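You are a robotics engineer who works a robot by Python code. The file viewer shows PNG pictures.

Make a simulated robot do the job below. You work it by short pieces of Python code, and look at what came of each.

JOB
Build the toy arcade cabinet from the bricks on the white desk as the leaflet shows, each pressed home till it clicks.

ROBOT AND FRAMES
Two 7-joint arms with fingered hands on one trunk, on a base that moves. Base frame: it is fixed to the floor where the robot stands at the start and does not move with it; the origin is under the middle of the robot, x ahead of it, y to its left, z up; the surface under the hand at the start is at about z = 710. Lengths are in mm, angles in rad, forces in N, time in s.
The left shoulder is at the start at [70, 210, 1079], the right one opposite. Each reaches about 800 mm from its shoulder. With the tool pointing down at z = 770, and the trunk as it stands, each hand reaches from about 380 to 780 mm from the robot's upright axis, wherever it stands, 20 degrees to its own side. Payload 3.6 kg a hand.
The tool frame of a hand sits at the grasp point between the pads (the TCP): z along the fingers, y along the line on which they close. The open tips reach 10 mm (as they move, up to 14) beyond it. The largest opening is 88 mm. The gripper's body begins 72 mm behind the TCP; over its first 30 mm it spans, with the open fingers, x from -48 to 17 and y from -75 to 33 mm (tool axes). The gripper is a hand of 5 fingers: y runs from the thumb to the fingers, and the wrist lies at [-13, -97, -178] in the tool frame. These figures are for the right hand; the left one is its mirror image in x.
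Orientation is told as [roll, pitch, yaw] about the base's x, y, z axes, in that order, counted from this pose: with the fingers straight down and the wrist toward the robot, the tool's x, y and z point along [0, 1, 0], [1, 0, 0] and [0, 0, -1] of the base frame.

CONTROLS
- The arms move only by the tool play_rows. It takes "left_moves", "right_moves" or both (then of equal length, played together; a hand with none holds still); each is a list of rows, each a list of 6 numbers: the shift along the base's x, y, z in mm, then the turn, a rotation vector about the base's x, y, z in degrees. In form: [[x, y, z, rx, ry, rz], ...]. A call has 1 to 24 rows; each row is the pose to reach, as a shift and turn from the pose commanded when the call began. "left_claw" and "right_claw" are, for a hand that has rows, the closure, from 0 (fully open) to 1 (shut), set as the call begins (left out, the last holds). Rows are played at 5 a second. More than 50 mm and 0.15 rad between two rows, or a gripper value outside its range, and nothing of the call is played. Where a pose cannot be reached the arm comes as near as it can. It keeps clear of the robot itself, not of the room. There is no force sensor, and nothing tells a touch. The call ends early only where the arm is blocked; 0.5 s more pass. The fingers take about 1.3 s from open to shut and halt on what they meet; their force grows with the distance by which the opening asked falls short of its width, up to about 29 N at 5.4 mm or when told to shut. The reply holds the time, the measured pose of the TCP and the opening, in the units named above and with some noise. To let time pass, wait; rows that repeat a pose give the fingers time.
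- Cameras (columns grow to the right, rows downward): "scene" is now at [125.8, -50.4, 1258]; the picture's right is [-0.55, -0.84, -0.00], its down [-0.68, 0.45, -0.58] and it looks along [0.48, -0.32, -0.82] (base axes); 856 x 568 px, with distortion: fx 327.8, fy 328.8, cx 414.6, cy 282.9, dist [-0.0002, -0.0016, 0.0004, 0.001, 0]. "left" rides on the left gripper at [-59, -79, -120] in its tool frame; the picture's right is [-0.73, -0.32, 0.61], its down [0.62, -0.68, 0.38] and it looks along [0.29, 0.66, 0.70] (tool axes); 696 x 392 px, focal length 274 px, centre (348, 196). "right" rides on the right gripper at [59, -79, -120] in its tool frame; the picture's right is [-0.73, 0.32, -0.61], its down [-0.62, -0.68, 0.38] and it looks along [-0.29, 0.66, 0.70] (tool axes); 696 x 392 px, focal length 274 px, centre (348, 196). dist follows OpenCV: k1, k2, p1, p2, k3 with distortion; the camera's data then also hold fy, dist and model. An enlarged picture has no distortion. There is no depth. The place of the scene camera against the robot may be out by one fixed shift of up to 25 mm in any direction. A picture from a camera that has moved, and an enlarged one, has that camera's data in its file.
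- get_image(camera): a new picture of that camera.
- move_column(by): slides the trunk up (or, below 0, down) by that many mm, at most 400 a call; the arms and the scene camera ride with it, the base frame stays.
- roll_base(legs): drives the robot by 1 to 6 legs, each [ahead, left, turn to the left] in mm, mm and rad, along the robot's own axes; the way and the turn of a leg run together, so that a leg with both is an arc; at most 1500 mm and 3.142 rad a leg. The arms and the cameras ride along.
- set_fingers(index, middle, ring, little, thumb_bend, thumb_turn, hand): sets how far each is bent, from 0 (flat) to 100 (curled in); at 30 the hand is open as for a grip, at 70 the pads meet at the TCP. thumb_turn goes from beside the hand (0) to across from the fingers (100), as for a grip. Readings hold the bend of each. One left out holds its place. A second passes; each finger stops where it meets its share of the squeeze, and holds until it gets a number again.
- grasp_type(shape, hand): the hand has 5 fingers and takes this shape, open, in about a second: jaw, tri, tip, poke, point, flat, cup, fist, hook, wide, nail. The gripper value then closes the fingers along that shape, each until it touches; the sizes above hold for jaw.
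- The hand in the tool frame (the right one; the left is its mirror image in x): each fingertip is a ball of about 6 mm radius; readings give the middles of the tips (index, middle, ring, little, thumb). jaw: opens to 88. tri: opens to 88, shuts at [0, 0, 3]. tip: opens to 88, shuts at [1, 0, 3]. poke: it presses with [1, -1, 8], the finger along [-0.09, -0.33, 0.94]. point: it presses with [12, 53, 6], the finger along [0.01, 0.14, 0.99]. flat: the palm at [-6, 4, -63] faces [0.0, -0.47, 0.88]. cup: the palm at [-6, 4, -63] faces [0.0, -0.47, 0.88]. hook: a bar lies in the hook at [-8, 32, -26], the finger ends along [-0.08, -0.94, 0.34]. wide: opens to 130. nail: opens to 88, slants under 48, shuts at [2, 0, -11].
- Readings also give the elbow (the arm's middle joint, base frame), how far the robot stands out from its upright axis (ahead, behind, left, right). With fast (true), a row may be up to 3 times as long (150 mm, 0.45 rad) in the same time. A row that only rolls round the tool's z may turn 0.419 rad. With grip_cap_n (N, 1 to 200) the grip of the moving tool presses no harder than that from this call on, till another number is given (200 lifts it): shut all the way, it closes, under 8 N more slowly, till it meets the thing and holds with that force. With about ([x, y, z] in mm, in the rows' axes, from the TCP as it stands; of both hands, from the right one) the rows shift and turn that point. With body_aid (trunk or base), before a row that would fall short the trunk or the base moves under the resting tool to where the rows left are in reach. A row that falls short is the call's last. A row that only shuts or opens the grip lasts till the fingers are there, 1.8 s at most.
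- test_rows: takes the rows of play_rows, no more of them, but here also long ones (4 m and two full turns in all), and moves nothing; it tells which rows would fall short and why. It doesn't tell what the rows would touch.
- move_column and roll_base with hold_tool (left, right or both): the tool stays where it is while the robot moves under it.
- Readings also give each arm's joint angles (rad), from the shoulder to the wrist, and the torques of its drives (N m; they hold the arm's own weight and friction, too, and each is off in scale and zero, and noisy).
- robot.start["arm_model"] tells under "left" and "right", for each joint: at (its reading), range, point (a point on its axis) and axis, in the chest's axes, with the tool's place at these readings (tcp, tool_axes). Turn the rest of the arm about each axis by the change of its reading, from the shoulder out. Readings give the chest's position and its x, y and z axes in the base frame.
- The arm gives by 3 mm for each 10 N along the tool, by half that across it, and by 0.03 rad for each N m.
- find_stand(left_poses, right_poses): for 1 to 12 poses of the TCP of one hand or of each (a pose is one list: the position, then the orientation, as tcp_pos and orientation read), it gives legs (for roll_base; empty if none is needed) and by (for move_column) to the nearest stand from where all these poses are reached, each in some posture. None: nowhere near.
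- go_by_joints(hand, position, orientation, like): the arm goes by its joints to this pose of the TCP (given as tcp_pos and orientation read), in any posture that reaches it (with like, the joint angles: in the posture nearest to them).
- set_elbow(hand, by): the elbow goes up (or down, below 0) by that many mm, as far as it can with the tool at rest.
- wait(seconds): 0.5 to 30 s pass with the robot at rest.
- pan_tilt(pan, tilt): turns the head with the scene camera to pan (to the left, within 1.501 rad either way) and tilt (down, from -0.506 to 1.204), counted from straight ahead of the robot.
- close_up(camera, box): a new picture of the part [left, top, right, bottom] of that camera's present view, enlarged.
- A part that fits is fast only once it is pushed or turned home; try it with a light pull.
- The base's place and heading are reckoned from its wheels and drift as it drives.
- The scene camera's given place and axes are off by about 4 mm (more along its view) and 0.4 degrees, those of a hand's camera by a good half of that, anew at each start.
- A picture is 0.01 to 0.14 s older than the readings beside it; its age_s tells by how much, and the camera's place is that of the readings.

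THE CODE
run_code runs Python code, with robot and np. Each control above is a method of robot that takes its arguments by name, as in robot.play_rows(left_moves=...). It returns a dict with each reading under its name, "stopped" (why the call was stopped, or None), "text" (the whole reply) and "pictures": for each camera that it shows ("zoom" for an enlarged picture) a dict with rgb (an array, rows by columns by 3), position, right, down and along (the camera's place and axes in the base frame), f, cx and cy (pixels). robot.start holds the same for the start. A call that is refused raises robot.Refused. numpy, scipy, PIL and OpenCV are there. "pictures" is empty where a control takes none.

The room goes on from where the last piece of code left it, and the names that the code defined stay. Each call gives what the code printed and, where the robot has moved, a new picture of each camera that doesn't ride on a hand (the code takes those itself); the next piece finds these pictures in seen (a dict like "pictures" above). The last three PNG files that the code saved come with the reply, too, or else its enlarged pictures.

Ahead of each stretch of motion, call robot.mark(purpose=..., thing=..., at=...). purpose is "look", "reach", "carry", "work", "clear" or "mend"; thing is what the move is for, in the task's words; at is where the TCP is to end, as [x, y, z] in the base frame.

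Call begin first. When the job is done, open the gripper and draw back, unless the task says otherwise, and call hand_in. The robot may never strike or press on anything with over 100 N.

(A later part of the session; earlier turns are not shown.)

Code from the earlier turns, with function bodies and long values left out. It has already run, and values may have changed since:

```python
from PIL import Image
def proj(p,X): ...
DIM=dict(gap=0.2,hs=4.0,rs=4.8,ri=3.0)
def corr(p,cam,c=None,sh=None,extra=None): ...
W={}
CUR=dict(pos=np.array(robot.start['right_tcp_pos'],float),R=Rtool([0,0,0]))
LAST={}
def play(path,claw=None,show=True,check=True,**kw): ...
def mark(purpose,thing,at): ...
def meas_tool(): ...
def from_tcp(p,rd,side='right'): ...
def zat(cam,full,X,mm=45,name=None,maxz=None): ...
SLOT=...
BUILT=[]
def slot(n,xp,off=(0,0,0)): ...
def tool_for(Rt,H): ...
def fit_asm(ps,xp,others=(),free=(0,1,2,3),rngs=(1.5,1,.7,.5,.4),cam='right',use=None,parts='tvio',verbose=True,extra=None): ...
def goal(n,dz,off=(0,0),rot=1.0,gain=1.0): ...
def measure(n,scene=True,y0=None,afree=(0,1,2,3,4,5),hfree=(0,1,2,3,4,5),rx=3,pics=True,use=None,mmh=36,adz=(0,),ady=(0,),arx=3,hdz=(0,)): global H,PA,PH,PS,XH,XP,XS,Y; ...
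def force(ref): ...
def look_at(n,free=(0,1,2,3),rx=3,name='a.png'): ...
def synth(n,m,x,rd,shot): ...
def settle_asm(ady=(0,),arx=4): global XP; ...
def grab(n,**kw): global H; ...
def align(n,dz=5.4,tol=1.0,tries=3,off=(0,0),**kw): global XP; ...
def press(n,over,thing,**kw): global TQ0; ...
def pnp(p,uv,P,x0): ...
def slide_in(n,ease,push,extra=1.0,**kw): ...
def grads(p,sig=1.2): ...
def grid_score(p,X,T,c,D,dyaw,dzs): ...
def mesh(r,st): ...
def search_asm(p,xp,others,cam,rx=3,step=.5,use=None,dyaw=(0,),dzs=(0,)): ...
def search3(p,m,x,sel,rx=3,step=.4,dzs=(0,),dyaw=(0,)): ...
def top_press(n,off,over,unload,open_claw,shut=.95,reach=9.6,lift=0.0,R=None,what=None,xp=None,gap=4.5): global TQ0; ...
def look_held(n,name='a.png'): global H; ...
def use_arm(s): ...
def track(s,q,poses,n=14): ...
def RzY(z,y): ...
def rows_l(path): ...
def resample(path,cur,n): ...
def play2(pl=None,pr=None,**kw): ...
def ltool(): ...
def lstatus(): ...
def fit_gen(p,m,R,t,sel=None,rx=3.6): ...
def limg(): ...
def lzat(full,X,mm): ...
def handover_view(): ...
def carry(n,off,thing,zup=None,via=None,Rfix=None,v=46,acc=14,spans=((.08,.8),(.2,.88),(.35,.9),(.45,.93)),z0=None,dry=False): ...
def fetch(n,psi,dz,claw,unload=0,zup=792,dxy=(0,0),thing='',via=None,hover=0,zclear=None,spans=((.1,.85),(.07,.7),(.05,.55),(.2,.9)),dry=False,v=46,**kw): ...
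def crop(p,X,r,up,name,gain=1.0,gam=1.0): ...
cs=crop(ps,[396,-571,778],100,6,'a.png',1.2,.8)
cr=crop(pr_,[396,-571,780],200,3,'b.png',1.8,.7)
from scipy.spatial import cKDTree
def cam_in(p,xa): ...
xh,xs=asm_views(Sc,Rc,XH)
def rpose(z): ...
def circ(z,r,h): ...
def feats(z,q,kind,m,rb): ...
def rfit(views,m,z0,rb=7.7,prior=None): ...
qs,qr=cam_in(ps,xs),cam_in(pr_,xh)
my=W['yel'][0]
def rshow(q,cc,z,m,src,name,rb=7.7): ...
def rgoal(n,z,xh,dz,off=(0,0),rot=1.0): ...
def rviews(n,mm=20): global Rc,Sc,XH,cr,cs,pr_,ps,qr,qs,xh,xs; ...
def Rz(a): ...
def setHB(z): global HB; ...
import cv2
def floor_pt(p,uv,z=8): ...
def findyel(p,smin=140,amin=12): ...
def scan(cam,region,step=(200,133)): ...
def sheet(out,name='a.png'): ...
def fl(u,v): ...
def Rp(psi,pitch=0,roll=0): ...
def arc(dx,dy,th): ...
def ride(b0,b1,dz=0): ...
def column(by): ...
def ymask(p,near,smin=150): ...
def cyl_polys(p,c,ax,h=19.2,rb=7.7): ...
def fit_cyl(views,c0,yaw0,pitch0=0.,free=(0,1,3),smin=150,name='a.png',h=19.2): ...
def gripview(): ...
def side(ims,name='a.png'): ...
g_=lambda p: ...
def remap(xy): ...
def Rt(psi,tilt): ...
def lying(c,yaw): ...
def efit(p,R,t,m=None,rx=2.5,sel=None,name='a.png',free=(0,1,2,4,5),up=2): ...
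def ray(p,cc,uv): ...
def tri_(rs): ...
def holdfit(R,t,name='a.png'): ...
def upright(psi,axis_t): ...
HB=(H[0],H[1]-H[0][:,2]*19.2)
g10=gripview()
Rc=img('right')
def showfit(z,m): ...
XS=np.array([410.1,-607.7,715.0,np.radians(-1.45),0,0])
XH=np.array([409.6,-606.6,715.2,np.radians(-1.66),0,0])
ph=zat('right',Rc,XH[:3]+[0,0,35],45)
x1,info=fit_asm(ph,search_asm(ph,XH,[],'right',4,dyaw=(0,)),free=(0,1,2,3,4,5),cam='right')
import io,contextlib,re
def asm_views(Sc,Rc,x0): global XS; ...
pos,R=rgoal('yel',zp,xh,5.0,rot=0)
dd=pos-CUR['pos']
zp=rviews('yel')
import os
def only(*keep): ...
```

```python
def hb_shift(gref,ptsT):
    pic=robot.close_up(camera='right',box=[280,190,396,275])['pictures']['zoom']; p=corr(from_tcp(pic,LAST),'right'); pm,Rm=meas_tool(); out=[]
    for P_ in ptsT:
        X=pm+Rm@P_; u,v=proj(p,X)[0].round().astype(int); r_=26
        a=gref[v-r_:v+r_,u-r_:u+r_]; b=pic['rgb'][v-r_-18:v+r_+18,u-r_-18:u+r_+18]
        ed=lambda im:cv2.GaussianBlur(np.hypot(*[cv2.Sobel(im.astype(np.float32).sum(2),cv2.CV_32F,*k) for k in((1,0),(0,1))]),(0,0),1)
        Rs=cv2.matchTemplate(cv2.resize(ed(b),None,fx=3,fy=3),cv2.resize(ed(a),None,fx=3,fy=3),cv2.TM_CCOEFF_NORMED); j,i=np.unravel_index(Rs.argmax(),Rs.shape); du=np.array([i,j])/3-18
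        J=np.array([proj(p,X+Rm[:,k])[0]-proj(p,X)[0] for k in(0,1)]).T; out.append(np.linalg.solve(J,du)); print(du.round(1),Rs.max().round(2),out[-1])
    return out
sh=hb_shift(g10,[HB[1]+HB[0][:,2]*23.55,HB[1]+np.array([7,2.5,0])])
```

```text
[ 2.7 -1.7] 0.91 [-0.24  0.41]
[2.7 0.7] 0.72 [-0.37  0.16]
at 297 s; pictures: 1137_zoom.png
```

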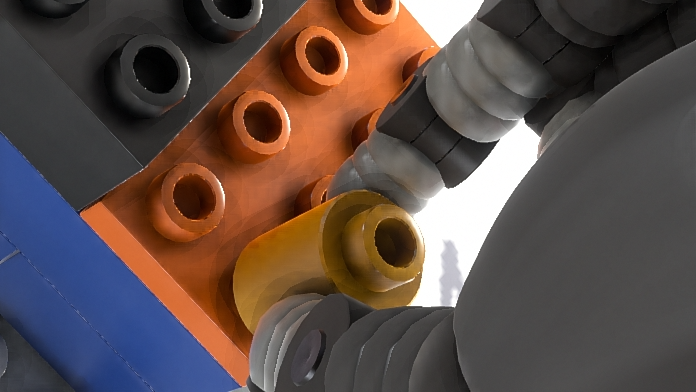

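```python
HB=(HB[0],HB[1]+[-.3,.3,0]); g10=gripview()
p0=CUR['pos'].copy(); R=CUR['R'].copy(); TQ0=LAST['right_joint torques']
mark('work','set the yellow round brick on its stud',p0-[0,0,5.6])
play([(p0+[.15,0,-1.6],R),(p0+[.15,0,-3.2],R)]); print(force(TQ0))
sh=hb_shift(g10,[HB[1]+HB[0][:,2]*23.55,HB[1]+np.array([7,2.5,0])])
def both(z,m):
    showfit(z,m); Image.fromarray(np.hstack([np.array(Image.open(k).resize((900,675))) for k in('a.png','b.png')])).save('c.png'); only('c.png')
zp=rviews('yel'); both(zp,my)
```

```text
t 297.6 stop None | tcp [ 384.5 -582.3  780. ] err [-0.44 -1.61  2.45] rot err deg [ 0.2   0.   -0.04] | w 13.5 chest z 1087.2
   q [1.785, 1.531, -2.194, 1.772, 0.833, -1.281, 1.859] tq [4.83, -2.04, 4.22, 0.23, -0.27, 0.04, 0.04] 
   tips [[0.1, 11.3, 3.1], [-6.6, -2.3, -49.2], [-21.2, -3.9, -55.4], [-31.3, -4.6, -59.1], [0.3, -12.2, 2.1]] bend [65.0, 100.0, 100.0, 100.0, 63.0, 100.0]
[ 2.14 -1.34 -5.49]
[ 7.  -3.7] 0.9 [-0.66  1.01]
[ 4.7 -0.3] 0.94 [-0.55  0.45]
asm [ 409.26 -606.61  715.44] yaw [-1.62  0.2  -0.02] n 652 med 0.43 in 0.9
asm [ 409.99 -607.8   715.11] yaw [-1.5  0.   0. ] n 1024 med 0.45 in 0.84
predicted bottom [-0.26  0.49  4.21] [-0.05 -0.09]
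at 298 s; pictures: scene, c.png
```

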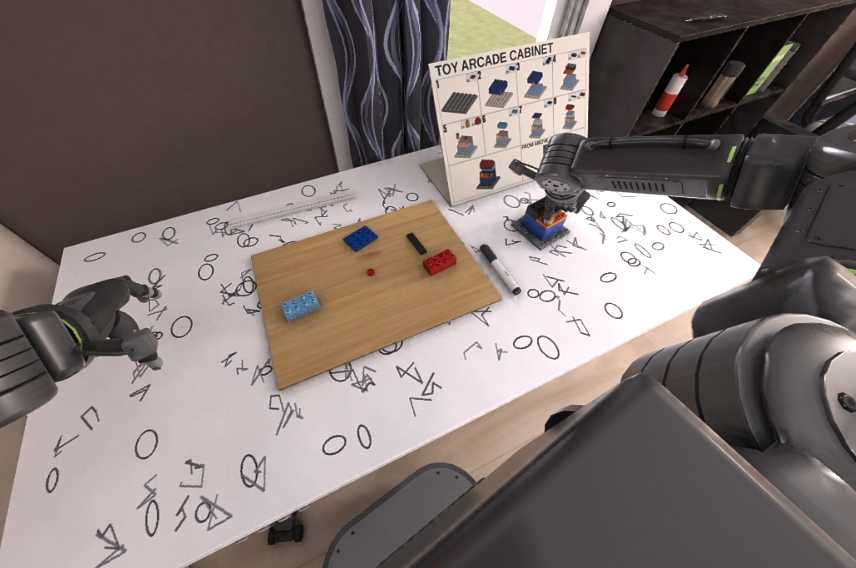

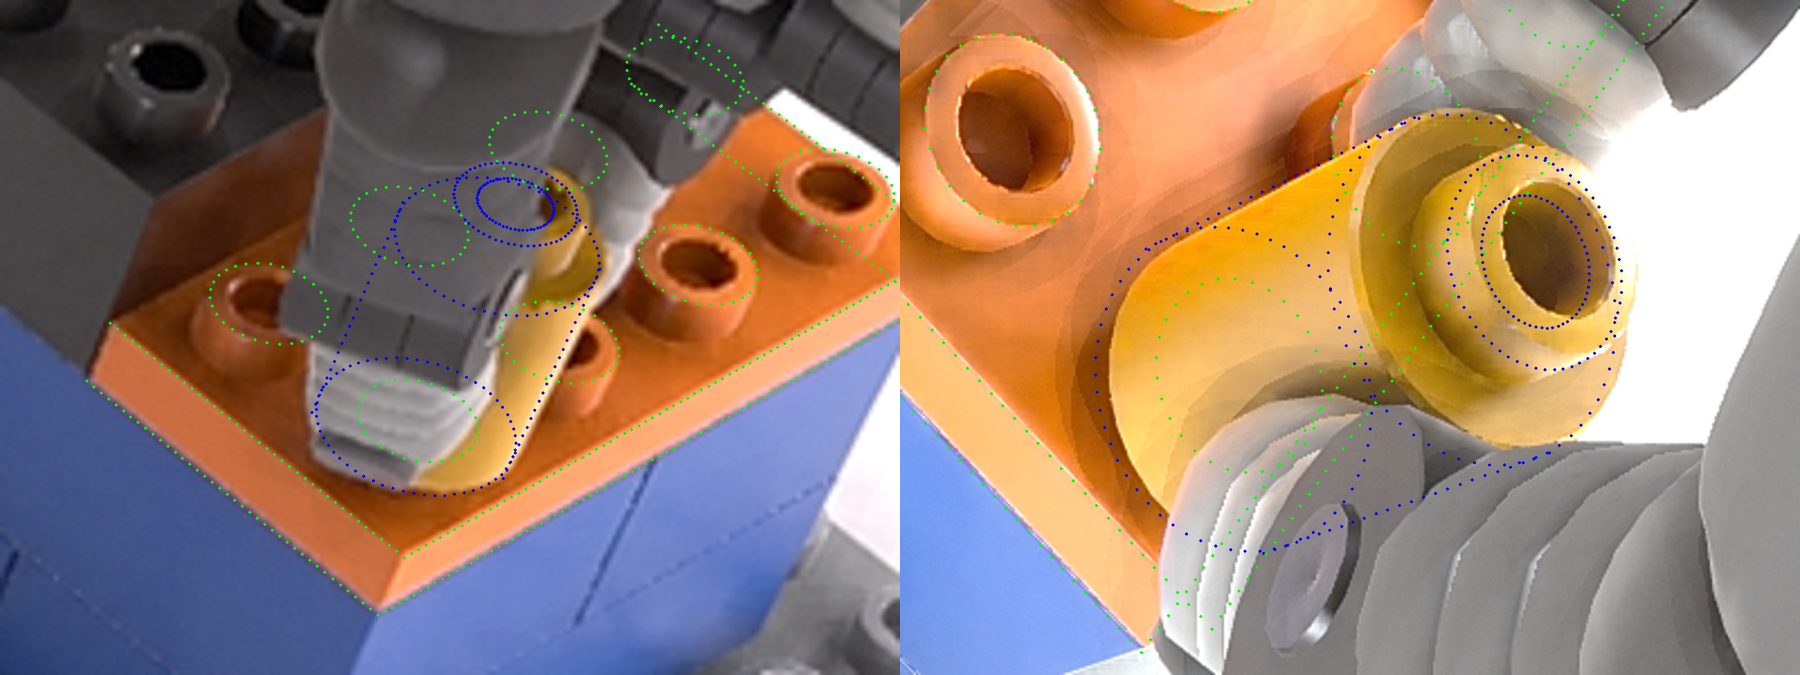

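```python
Image.open('a0.bak').save('a.png'); Image.open('b0.bak').save('b.png'); print(cs,cr)
```

```text
(328, 208, 6) (148, 46, 3)
at 298 s; pictures: a.png, b.png
```

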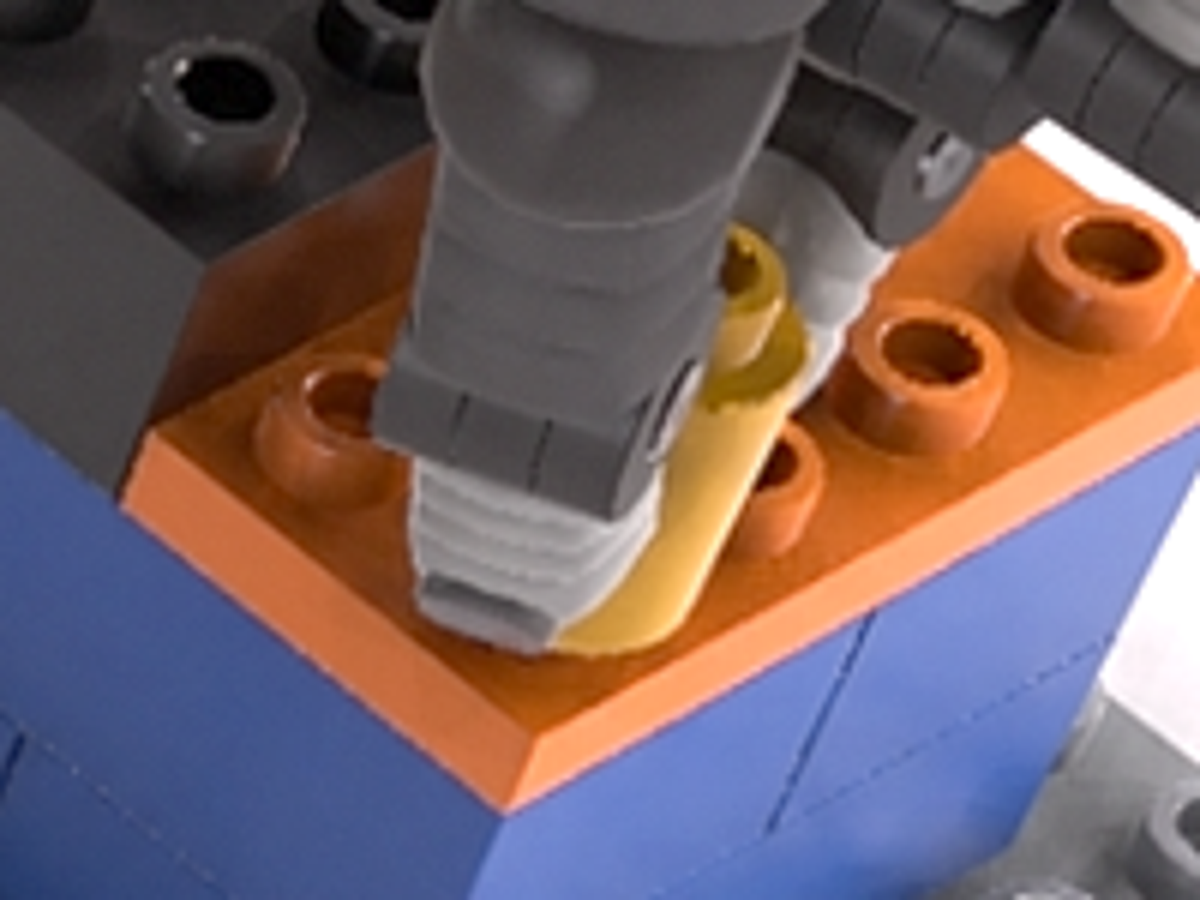

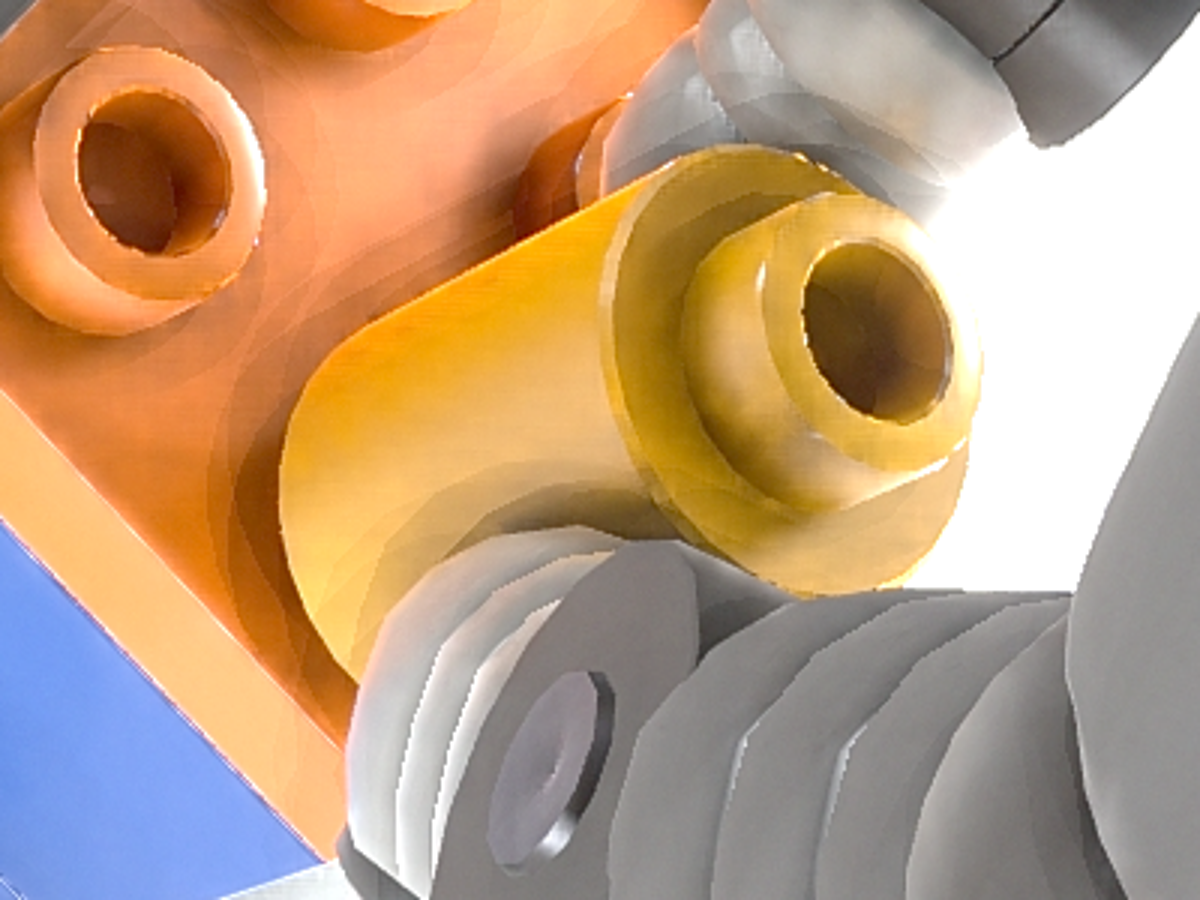

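```python
def feats(z,q,kind,m,rb):
    h=m['h']
    if kind=='side':
        R,b=rpose(z); c=R.T@(q['position']-b); a=np.arctan2(c[1],c[0]); da=np.arccos(rb/np.hypot(c[0],c[1])); s=np.linspace(-2,h+2,300)
        return np.vstack([b+(R@np.c_[rb*np.cos(a+k*da)+0*s,rb*np.sin(a+k*da)+0*s,s].T).T for k in(1,-1)])
    r,hh={'bot':(rb,.4),'top':(rb,h-.4),'so':(DIM['rs']-.1,h+DIM['hs']-.15),'si':(DIM['ri']+.08,h+DIM['hs']),'sb':(DIM['rs'],h)}[kind]
    return circ(z,r,hh)
oS={'bot':[(560,650),(600,655),(640,650),(670,632)],'side':[(690,600),(715,545),(750,480),(785,410)],'top':[(712,409),(755,402),(790,382),(807,345)],'so':[(735,224),(770,250),(787,290),(770,310),(735,315)]}
oR={'bot':[(335,348),(298,400),(280,470),(284,545),(308,620),(348,675)],'side':[(390,315),(480,263),(570,215),(640,178)],'top':[(745,145),(690,155),(635,205),(603,275),(601,360),(620,440),(660,505),(968,470),(950,525),(905,578)],
    'so':[(835,193),(788,218),(762,275),(768,350),(800,415),(850,460),(910,470),(960,440),(982,365)],'si':[(858,240),(818,258),(803,310),(820,372),(860,412),(905,422),(940,395),(950,350),(932,288),(895,252)]}
for rb in(7.6,7.7,7.8): zb=rfit([(qs,cs,oS),(qr,cr,oR)],my,zp,rb=rb)
zb=rfit([(qs,cs,oS),(qr,cr,oR)],my,zp,rb=7.7)
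# local check of the camera poses on the plate's own studs and corners
def local(q,cc,obs):
    out=[]
    for uv,P_ in obs:
        o,d=ray(q,cc,uv); X=o+d*(P_[2]-o[2])/d[2]; out.append(X[:2]-P_[:2])
    print(np.round(out,2).tolist(),'mean',np.mean(out,0).round(2)); return np.mean(out,0)
local(qs,cs,[((931,349),np.array([-24,-8,49.15])),((1113,249),np.array([-24,-24,49.15])),((535,738),np.array([-31.6,31.6,44.8])),((152,432),np.array([-.3,31.6,44.8]))])
local(qr,cr,[((154,172),np.array([-8,24,49.15]))])
Image.open('a0.bak').save('a0.png'); Image.open('b0.bak').save('b0.png'); both(zb,my)
```

```text
bottom [-24.58  24.94  49.49] tilt deg [3.62 0.06] rms 0.154
bottom [-24.6   25.06  49.61] tilt deg [3.7  0.16] rms 0.146
bottom [-24.61  25.13  49.73] tilt deg [3.64 0.25] rms 0.165
bottom [-24.6   25.06  49.61] tilt deg [3.7  0.16] rms 0.146
[[0.23, -0.25], [0.15, -0.09], [0.27, 0.07], [0.07, 0.02]] mean [ 0.18 -0.06]
[[-0.04, -0.05]] mean [-0.04 -0.05]
at 298 s; pictures: c.png
```

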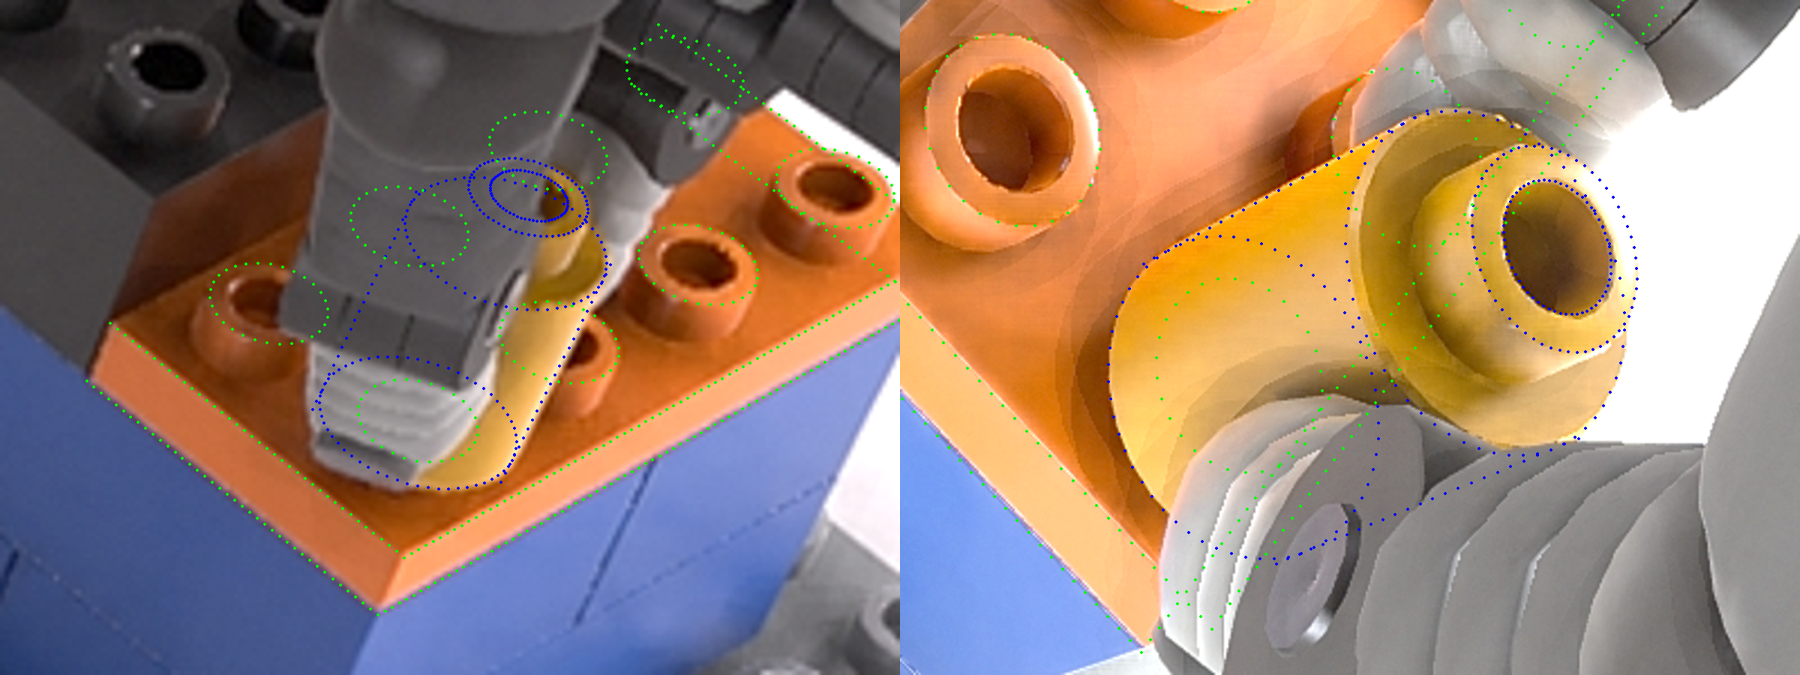

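```python
p0=CUR['pos'].copy()
play([(p0+[0.2,-.1,2.4],R),(p0+[1.0,-.4,2.8],R)]); print(force(TQ0))
sh=hb_shift(g10,[HB[1]+HB[0][:,2]*23.55,HB[1]+np.array([7,2.5,0])])
zp=rviews('yel'); both(zp,my)
```

```text
t 298.2 stop None | tcp [ 385.8 -584.7  780.9] err [-0.14 -3.61  0.55] rot err deg [ 0.18  0.12 -0.04] | w 13.6 chest z 1087.0
   q [1.787, 1.532, -2.192, 1.768, 0.836, -1.281, 1.852] tq [6.33, -2.27, 5.51, 0.33, -0.38, -0.07, -0.02] 
   tips [[0.1, 11.3, 3.1], [-6.6, -2.3, -49.2], [-21.2, -3.9, -55.4], [-31.3, -4.6, -59.1], [0.3, -12.2, 2.1]] bend [64.0, 100.0, 100.0, 100.0, 63.0, 100.0]
[ 1.18 -0.48 -0.4 ]
[ 4.3 -4. ] 0.89 [-0.32  0.82]
[3.  1.7] 0.91 [-0.47  0.07]
asm [ 410.43 -607.22  716.14] yaw [-1.66  0.16  0.05] n 643 med 0.36 in 0.88
asm [ 410.01 -607.89  715.04] yaw [-1.52  0.    0.  ] n 1031 med 0.46 in 0.85
predicted bottom [-0.19 -1.35  4.41] [-0.03 -0.04]
at 298 s; pictures: scene, c.png
```

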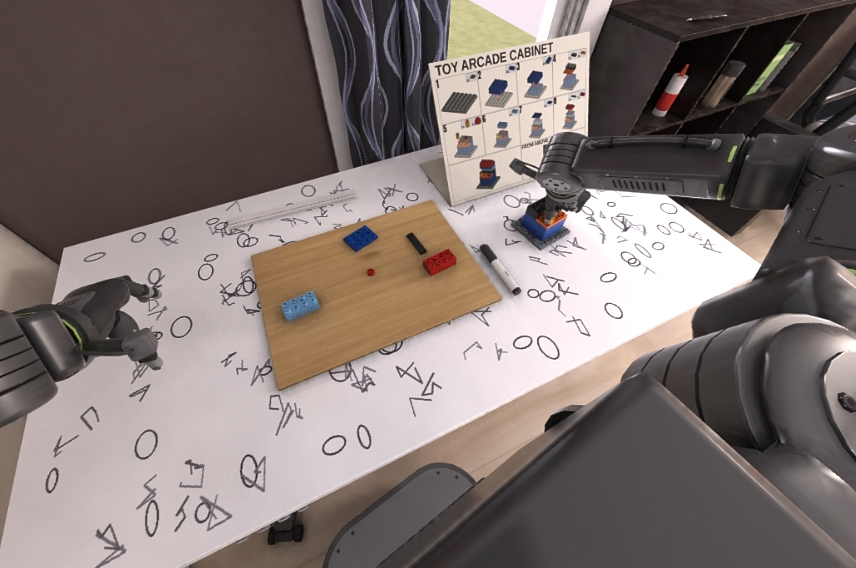

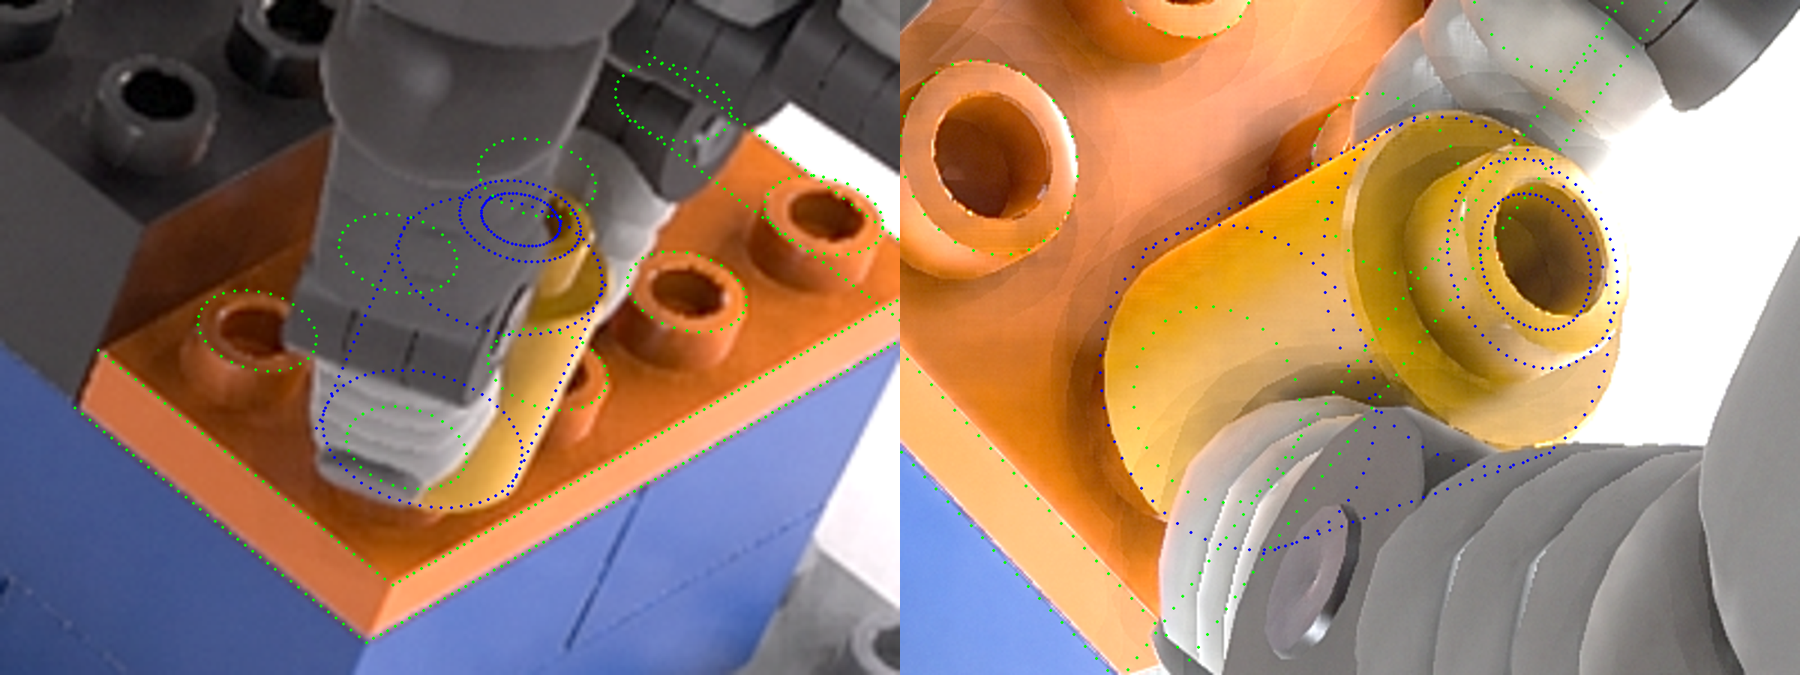

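```python
from scipy.ndimage import map_coordinates,gaussian_filter
def ang_of(q,cc,obs,z,m,rb=7.7):
    out={}
    for kind,pts_ in obs.items():
        uv=np.array(pts_,float)/cc[2]+[cc[0]-.5,cc[1]-.5]; idx=cKDTree(proj(q,feats(z,q,kind,m,rb))).query(uv)[1]
        idx=np.array(idx); mids=[(a_+b_)//2 for a_,b_ in zip(idx[:-1],idx[1:]) if abs(a_-b_)<80]; out[kind]=np.r_[idx,mids].astype(int)
    return out
def auto_obs(q,cc,im,A_,z,m,rng,rb=7.7):
    G_=gaussian_filter(im.astype(float),(cc[2]*.5,cc[2]*.5,0)); obs={}
    for kind,idx in A_.items():
        U=(proj(q,feats(z,q,kind,m,rb))-[cc[0]-.5,cc[1]-.5])*cc[2]; L=[]
        for i in idx:
            i=min(max(i,1),len(U)-2); t_=U[i+1]-U[i-1]; t_/=np.linalg.norm(t_); n_=np.array([-t_[1],t_[0]]); s_=np.arange(-rng,rng+.1,.5)
            prof=np.stack([np.mean([map_coordinates(G_[...,ch],[(U[i,1]+s_*n_[1]+k*t_[1])-.5,(U[i,0]+s_*n_[0]+k*t_[0])-.5],order=1) for k in(-3,0,3)],0) for ch in range(3)],1)
            gr=np.linalg.norm(np.gradient(prof,axis=0),axis=1)*np.exp(-.5*(s_/rng)**2); j=gr.argmax()
            if 0<j<len(s_)-1: L.append(U[i]+s_[j]*n_)
        if L: obs[kind]=L
    return obs
def load0():
    return [np.array(Image.open(k if os.path.exists(k) else k.replace('.png','.bak')).convert('RGB')) for k in('a0.png','b0.png')]
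def autofit(z,m,rb=7.7):
    ia,ib=load0()
    for rng in(14,9,6):
        f=io.StringIO()
        with contextlib.redirect_stdout(f): z=rfit([(qs,cs,auto_obs(qs,cs,ia,AS,z,m,rng,rb)),(qr,cr,auto_obs(qr,cr,ib,AR,z,m,rng,rb))],m,z,rb=rb)
    print(f.getvalue().strip()); Image.fromarray(ia).save('a0.png'); Image.fromarray(ib).save('b0.png'); return z
zi=zp+np.r_[-.34,.57,.5,np.radians(3.8),0]
# arcs that show, taken from the hand-picked points
AS=ang_of(qs,cs,{k:np.array(v)+[0,22] for k,v in oS.items()},zi,my); AR=ang_of(qr,cr,oR,zi,my)
zb=autofit(zi,my); both(zb,my)
```

```text
bottom [-24.77  23.16  49.25] tilt deg [3.96 0.98] rms 0.12
at 298 s; pictures: c.png
```

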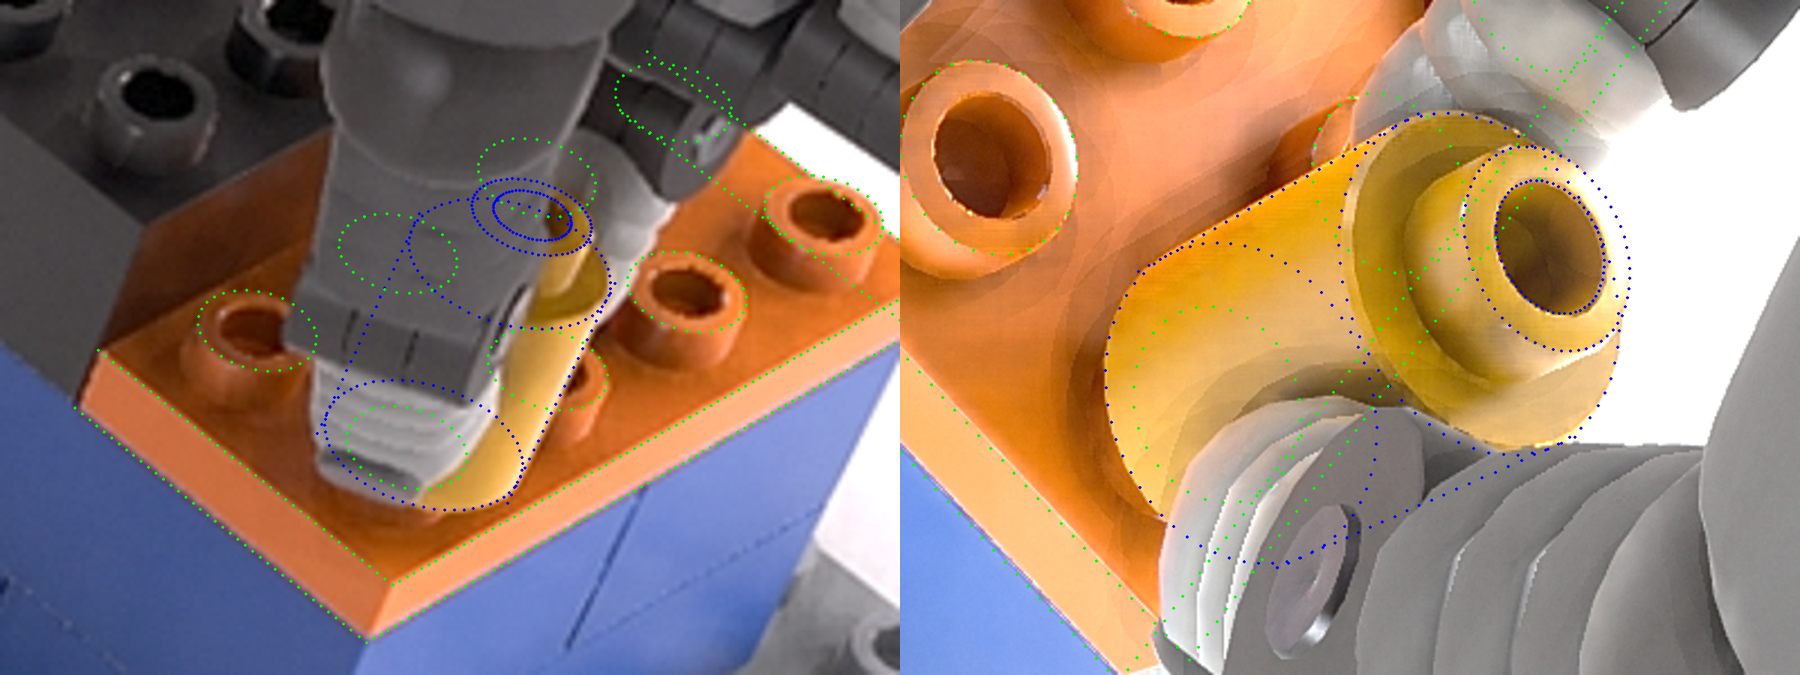

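```python
def rstep(n,z,dz,rot,off=(0,0),gain=1.0):
    global zp,zb,R
    setHB(z); pos,R=rgoal(n,z,xh,dz,off,rot=rot); dd=pos-CUR['pos']; dd[:2]*=gain; print('move',dd); p0=CUR['pos'].copy()
    play([(p0+dd*[.3,.3,1],R),(p0+dd,R)] if dd[2]>.4 and rot==0 else [(p0+dd,R)],show=False)
    zp=rviews(n); zb=autofit(zp,W[n][0]); both(zb,W[n][0]); s=SLOT[n]; print('OFFSET',zb[:3]-[s[0],s[1],s[2]-W[n][0]['h']])
rstep('yel',zb,5.3,1.0)
```

```text
move [0.57 1.89 0.89]
asm [ 409.53 -607.88  715.8 ] yaw [-1.69  0.2   0.02] n 638 med 0.4 in 0.88
asm [ 409.98 -607.54  715.2 ] yaw [-1.47  0.    0.  ] n 1031 med 0.47 in 0.85
predicted bottom [1.01 0.25 6.35] [0.06 0.15]
bottom [-22.99  24.35  51.21] tilt deg [0.25 0.23] rms 0.11
OFFSET [1.01 0.35 6.41]
at 299 s; pictures: scene, c.png
```

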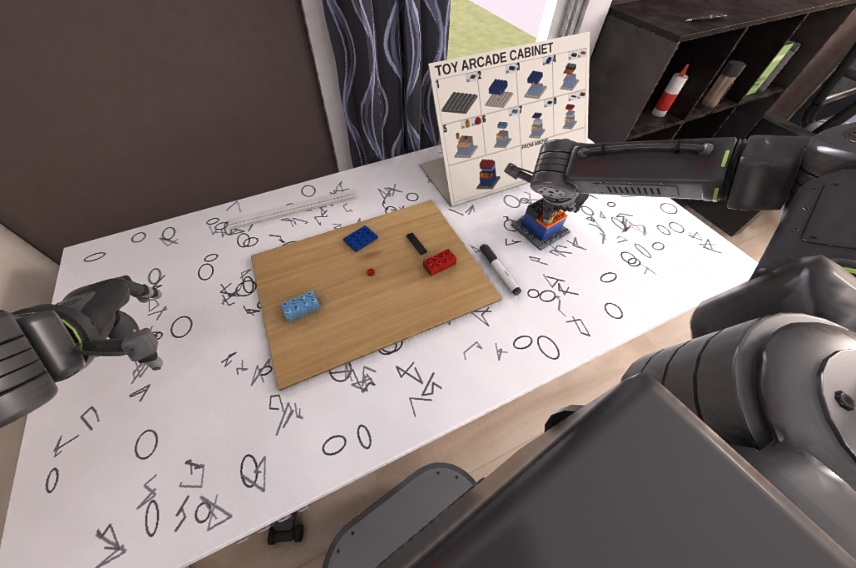

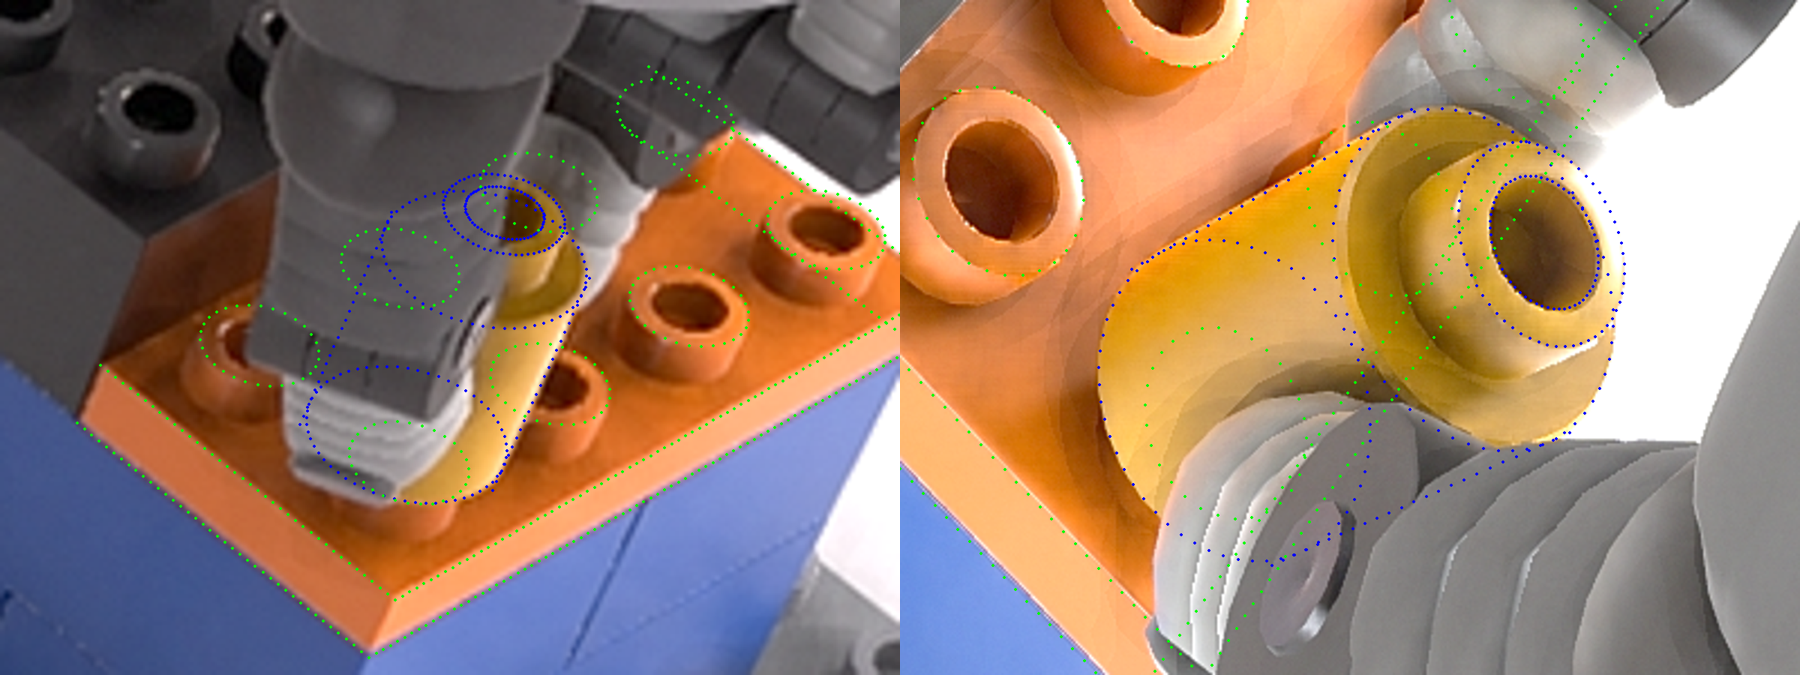

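```python
rstep('yel',zb,5.1,0,off=(-.6,0))
```

```text
move [-1.62 -0.3  -1.31]
asm [ 410.27 -607.18  715.62] yaw [-1.69  0.2   0.04] n 626 med 0.38 in 0.86
asm [ 409.94 -607.52  715.15] yaw [-1.46  0.    0.  ] n 1034 med 0.47 in 0.85
predicted bottom [-1.42 -0.22  4.57] [0.25 0.21]
bottom [-25.44  23.65  49.27] tilt deg [0.18 0.27] rms 0.1
OFFSET [-1.44 -0.35  4.47]
at 300 s; pictures: scene, c.png
```

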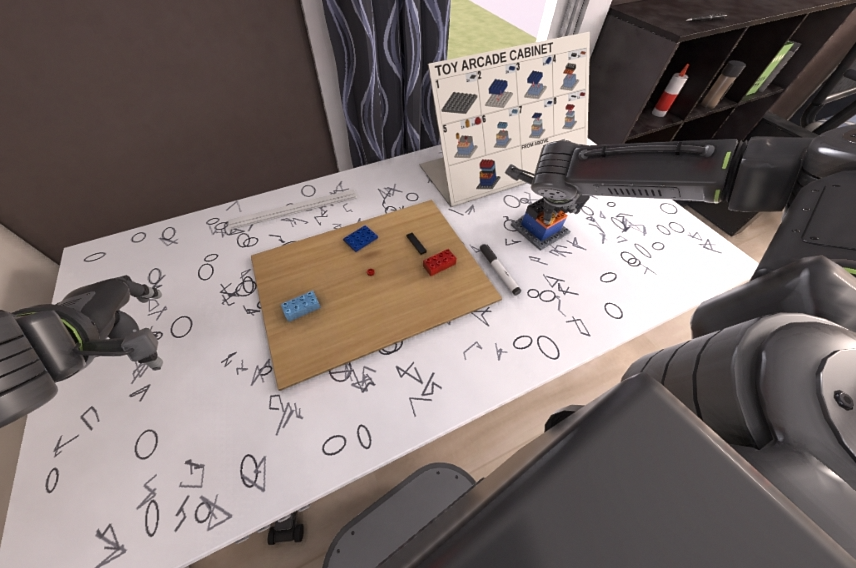

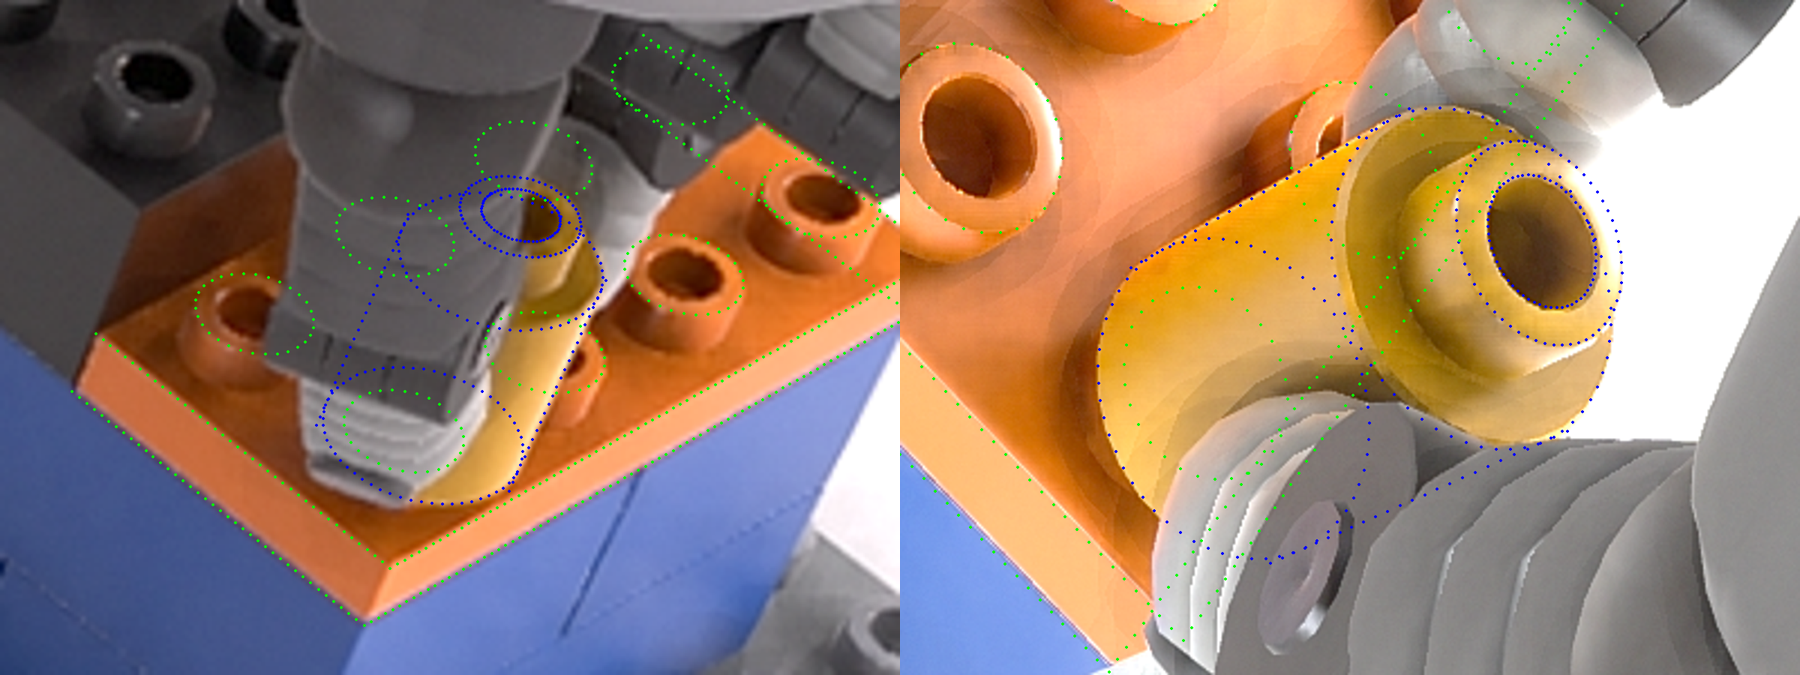

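```python
import inspect
print(zb,AS,AR,my.keys(),{k:my[k] for k in my if np.size(my[k])<5})
zp=rviews('yel'); zb=autofit(zp,my); both(zb,my)
```

```text
[-25.44  23.65  49.27   0.     0.  ] {'bot': array([262, 296, 334, 374, 279, 315, 354]), 'side': array([ 42,  96, 162, 231,  69, 129, 196]), 'top': array([289, 331, 383, 455, 310, 357, 419]), 'so': array([588, 520, 416, 356, 296, 554, 386, 326])} {'bot': array([701,  22,  63, 103, 142, 177,  42,  83, 122, 159]), 'side': array([354, 426, 494, 544, 390, 460, 519]), 'top': array([634, 670, 718,  45,  88, 127, 163, 406, 373, 330, 652, 694,  66, 107, 145, 389, 351]), 'so': array([649, 706,  47, 109, 166, 222, 284, 352, 429, 677,  78, 137, 194, 253, 318, 390]), 'si': array([639, 711,  68, 147, 218, 291, 366, 432, 513, 580, 675, 107, 182, 254, 328, 399, 546])} dict_keys(['nx', 'ny', 'h', 'studs', 'rnd']) {'nx': 1, 'ny': 1, 'h': 19.2, 'studs': True, 'rnd': True}
asm [ 410.26 -607.22  715.6 ] yaw [-1.66  0.19  0.04] n 628 med 0.39 in 0.87
asm [ 410.18 -607.73  714.95] yaw [-1.45  0.    0.  ] n 1054 med 0.48 in 0.84
predicted bottom [-1.4  -0.18  4.6 ] [0.25 0.21]
bottom [-25.5   23.56  49.16] tilt deg [0.16 0.34] rms 0.104
at 300 s; pictures: c.png
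```

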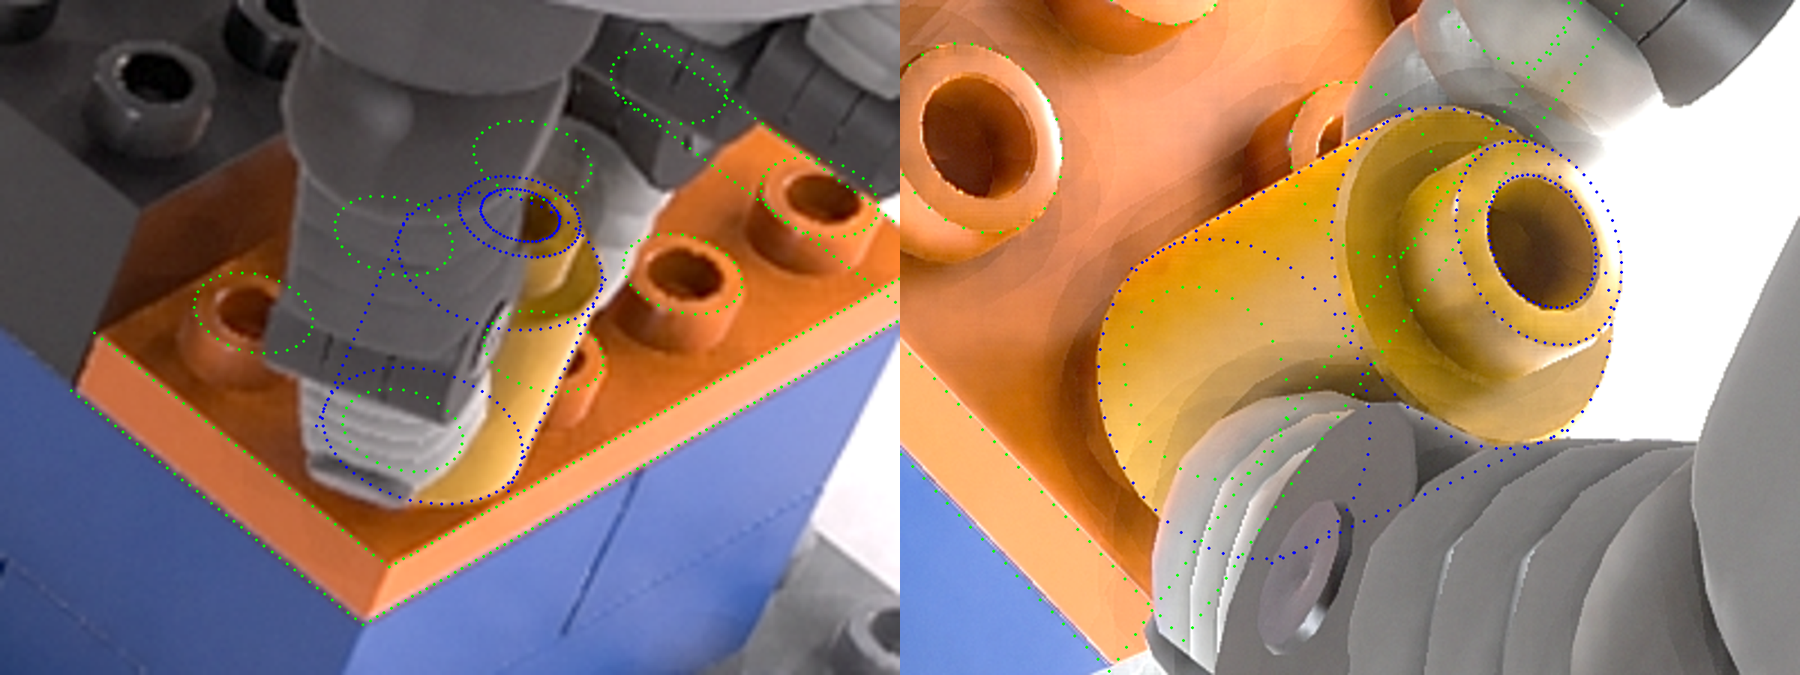

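```python
mark('carry','the yellow round brick',slot('yel',XH)[1]+[0,0,-4])
rstep('yel',zb,4.7,0,gain=.8)
```

```text
move [1.21 0.32 0.34]
asm [ 410.27 -608.41  715.64] yaw [-1.68  0.18  0.12] n 626 med 0.37 in 0.87
asm [ 409.89 -607.44  715.25] yaw [-1.47  0.    0.  ] n 1035 med 0.47 in 0.84
predicted bottom [-1.22 -0.27  4.79] [0.15 0.37]
bottom [-24.89  24.17  49.98] tilt deg [ 0.19 -0.12] rms 0.105
OFFSET [-0.89  0.17  5.18]
at 300 s; pictures: scene, c.png
```

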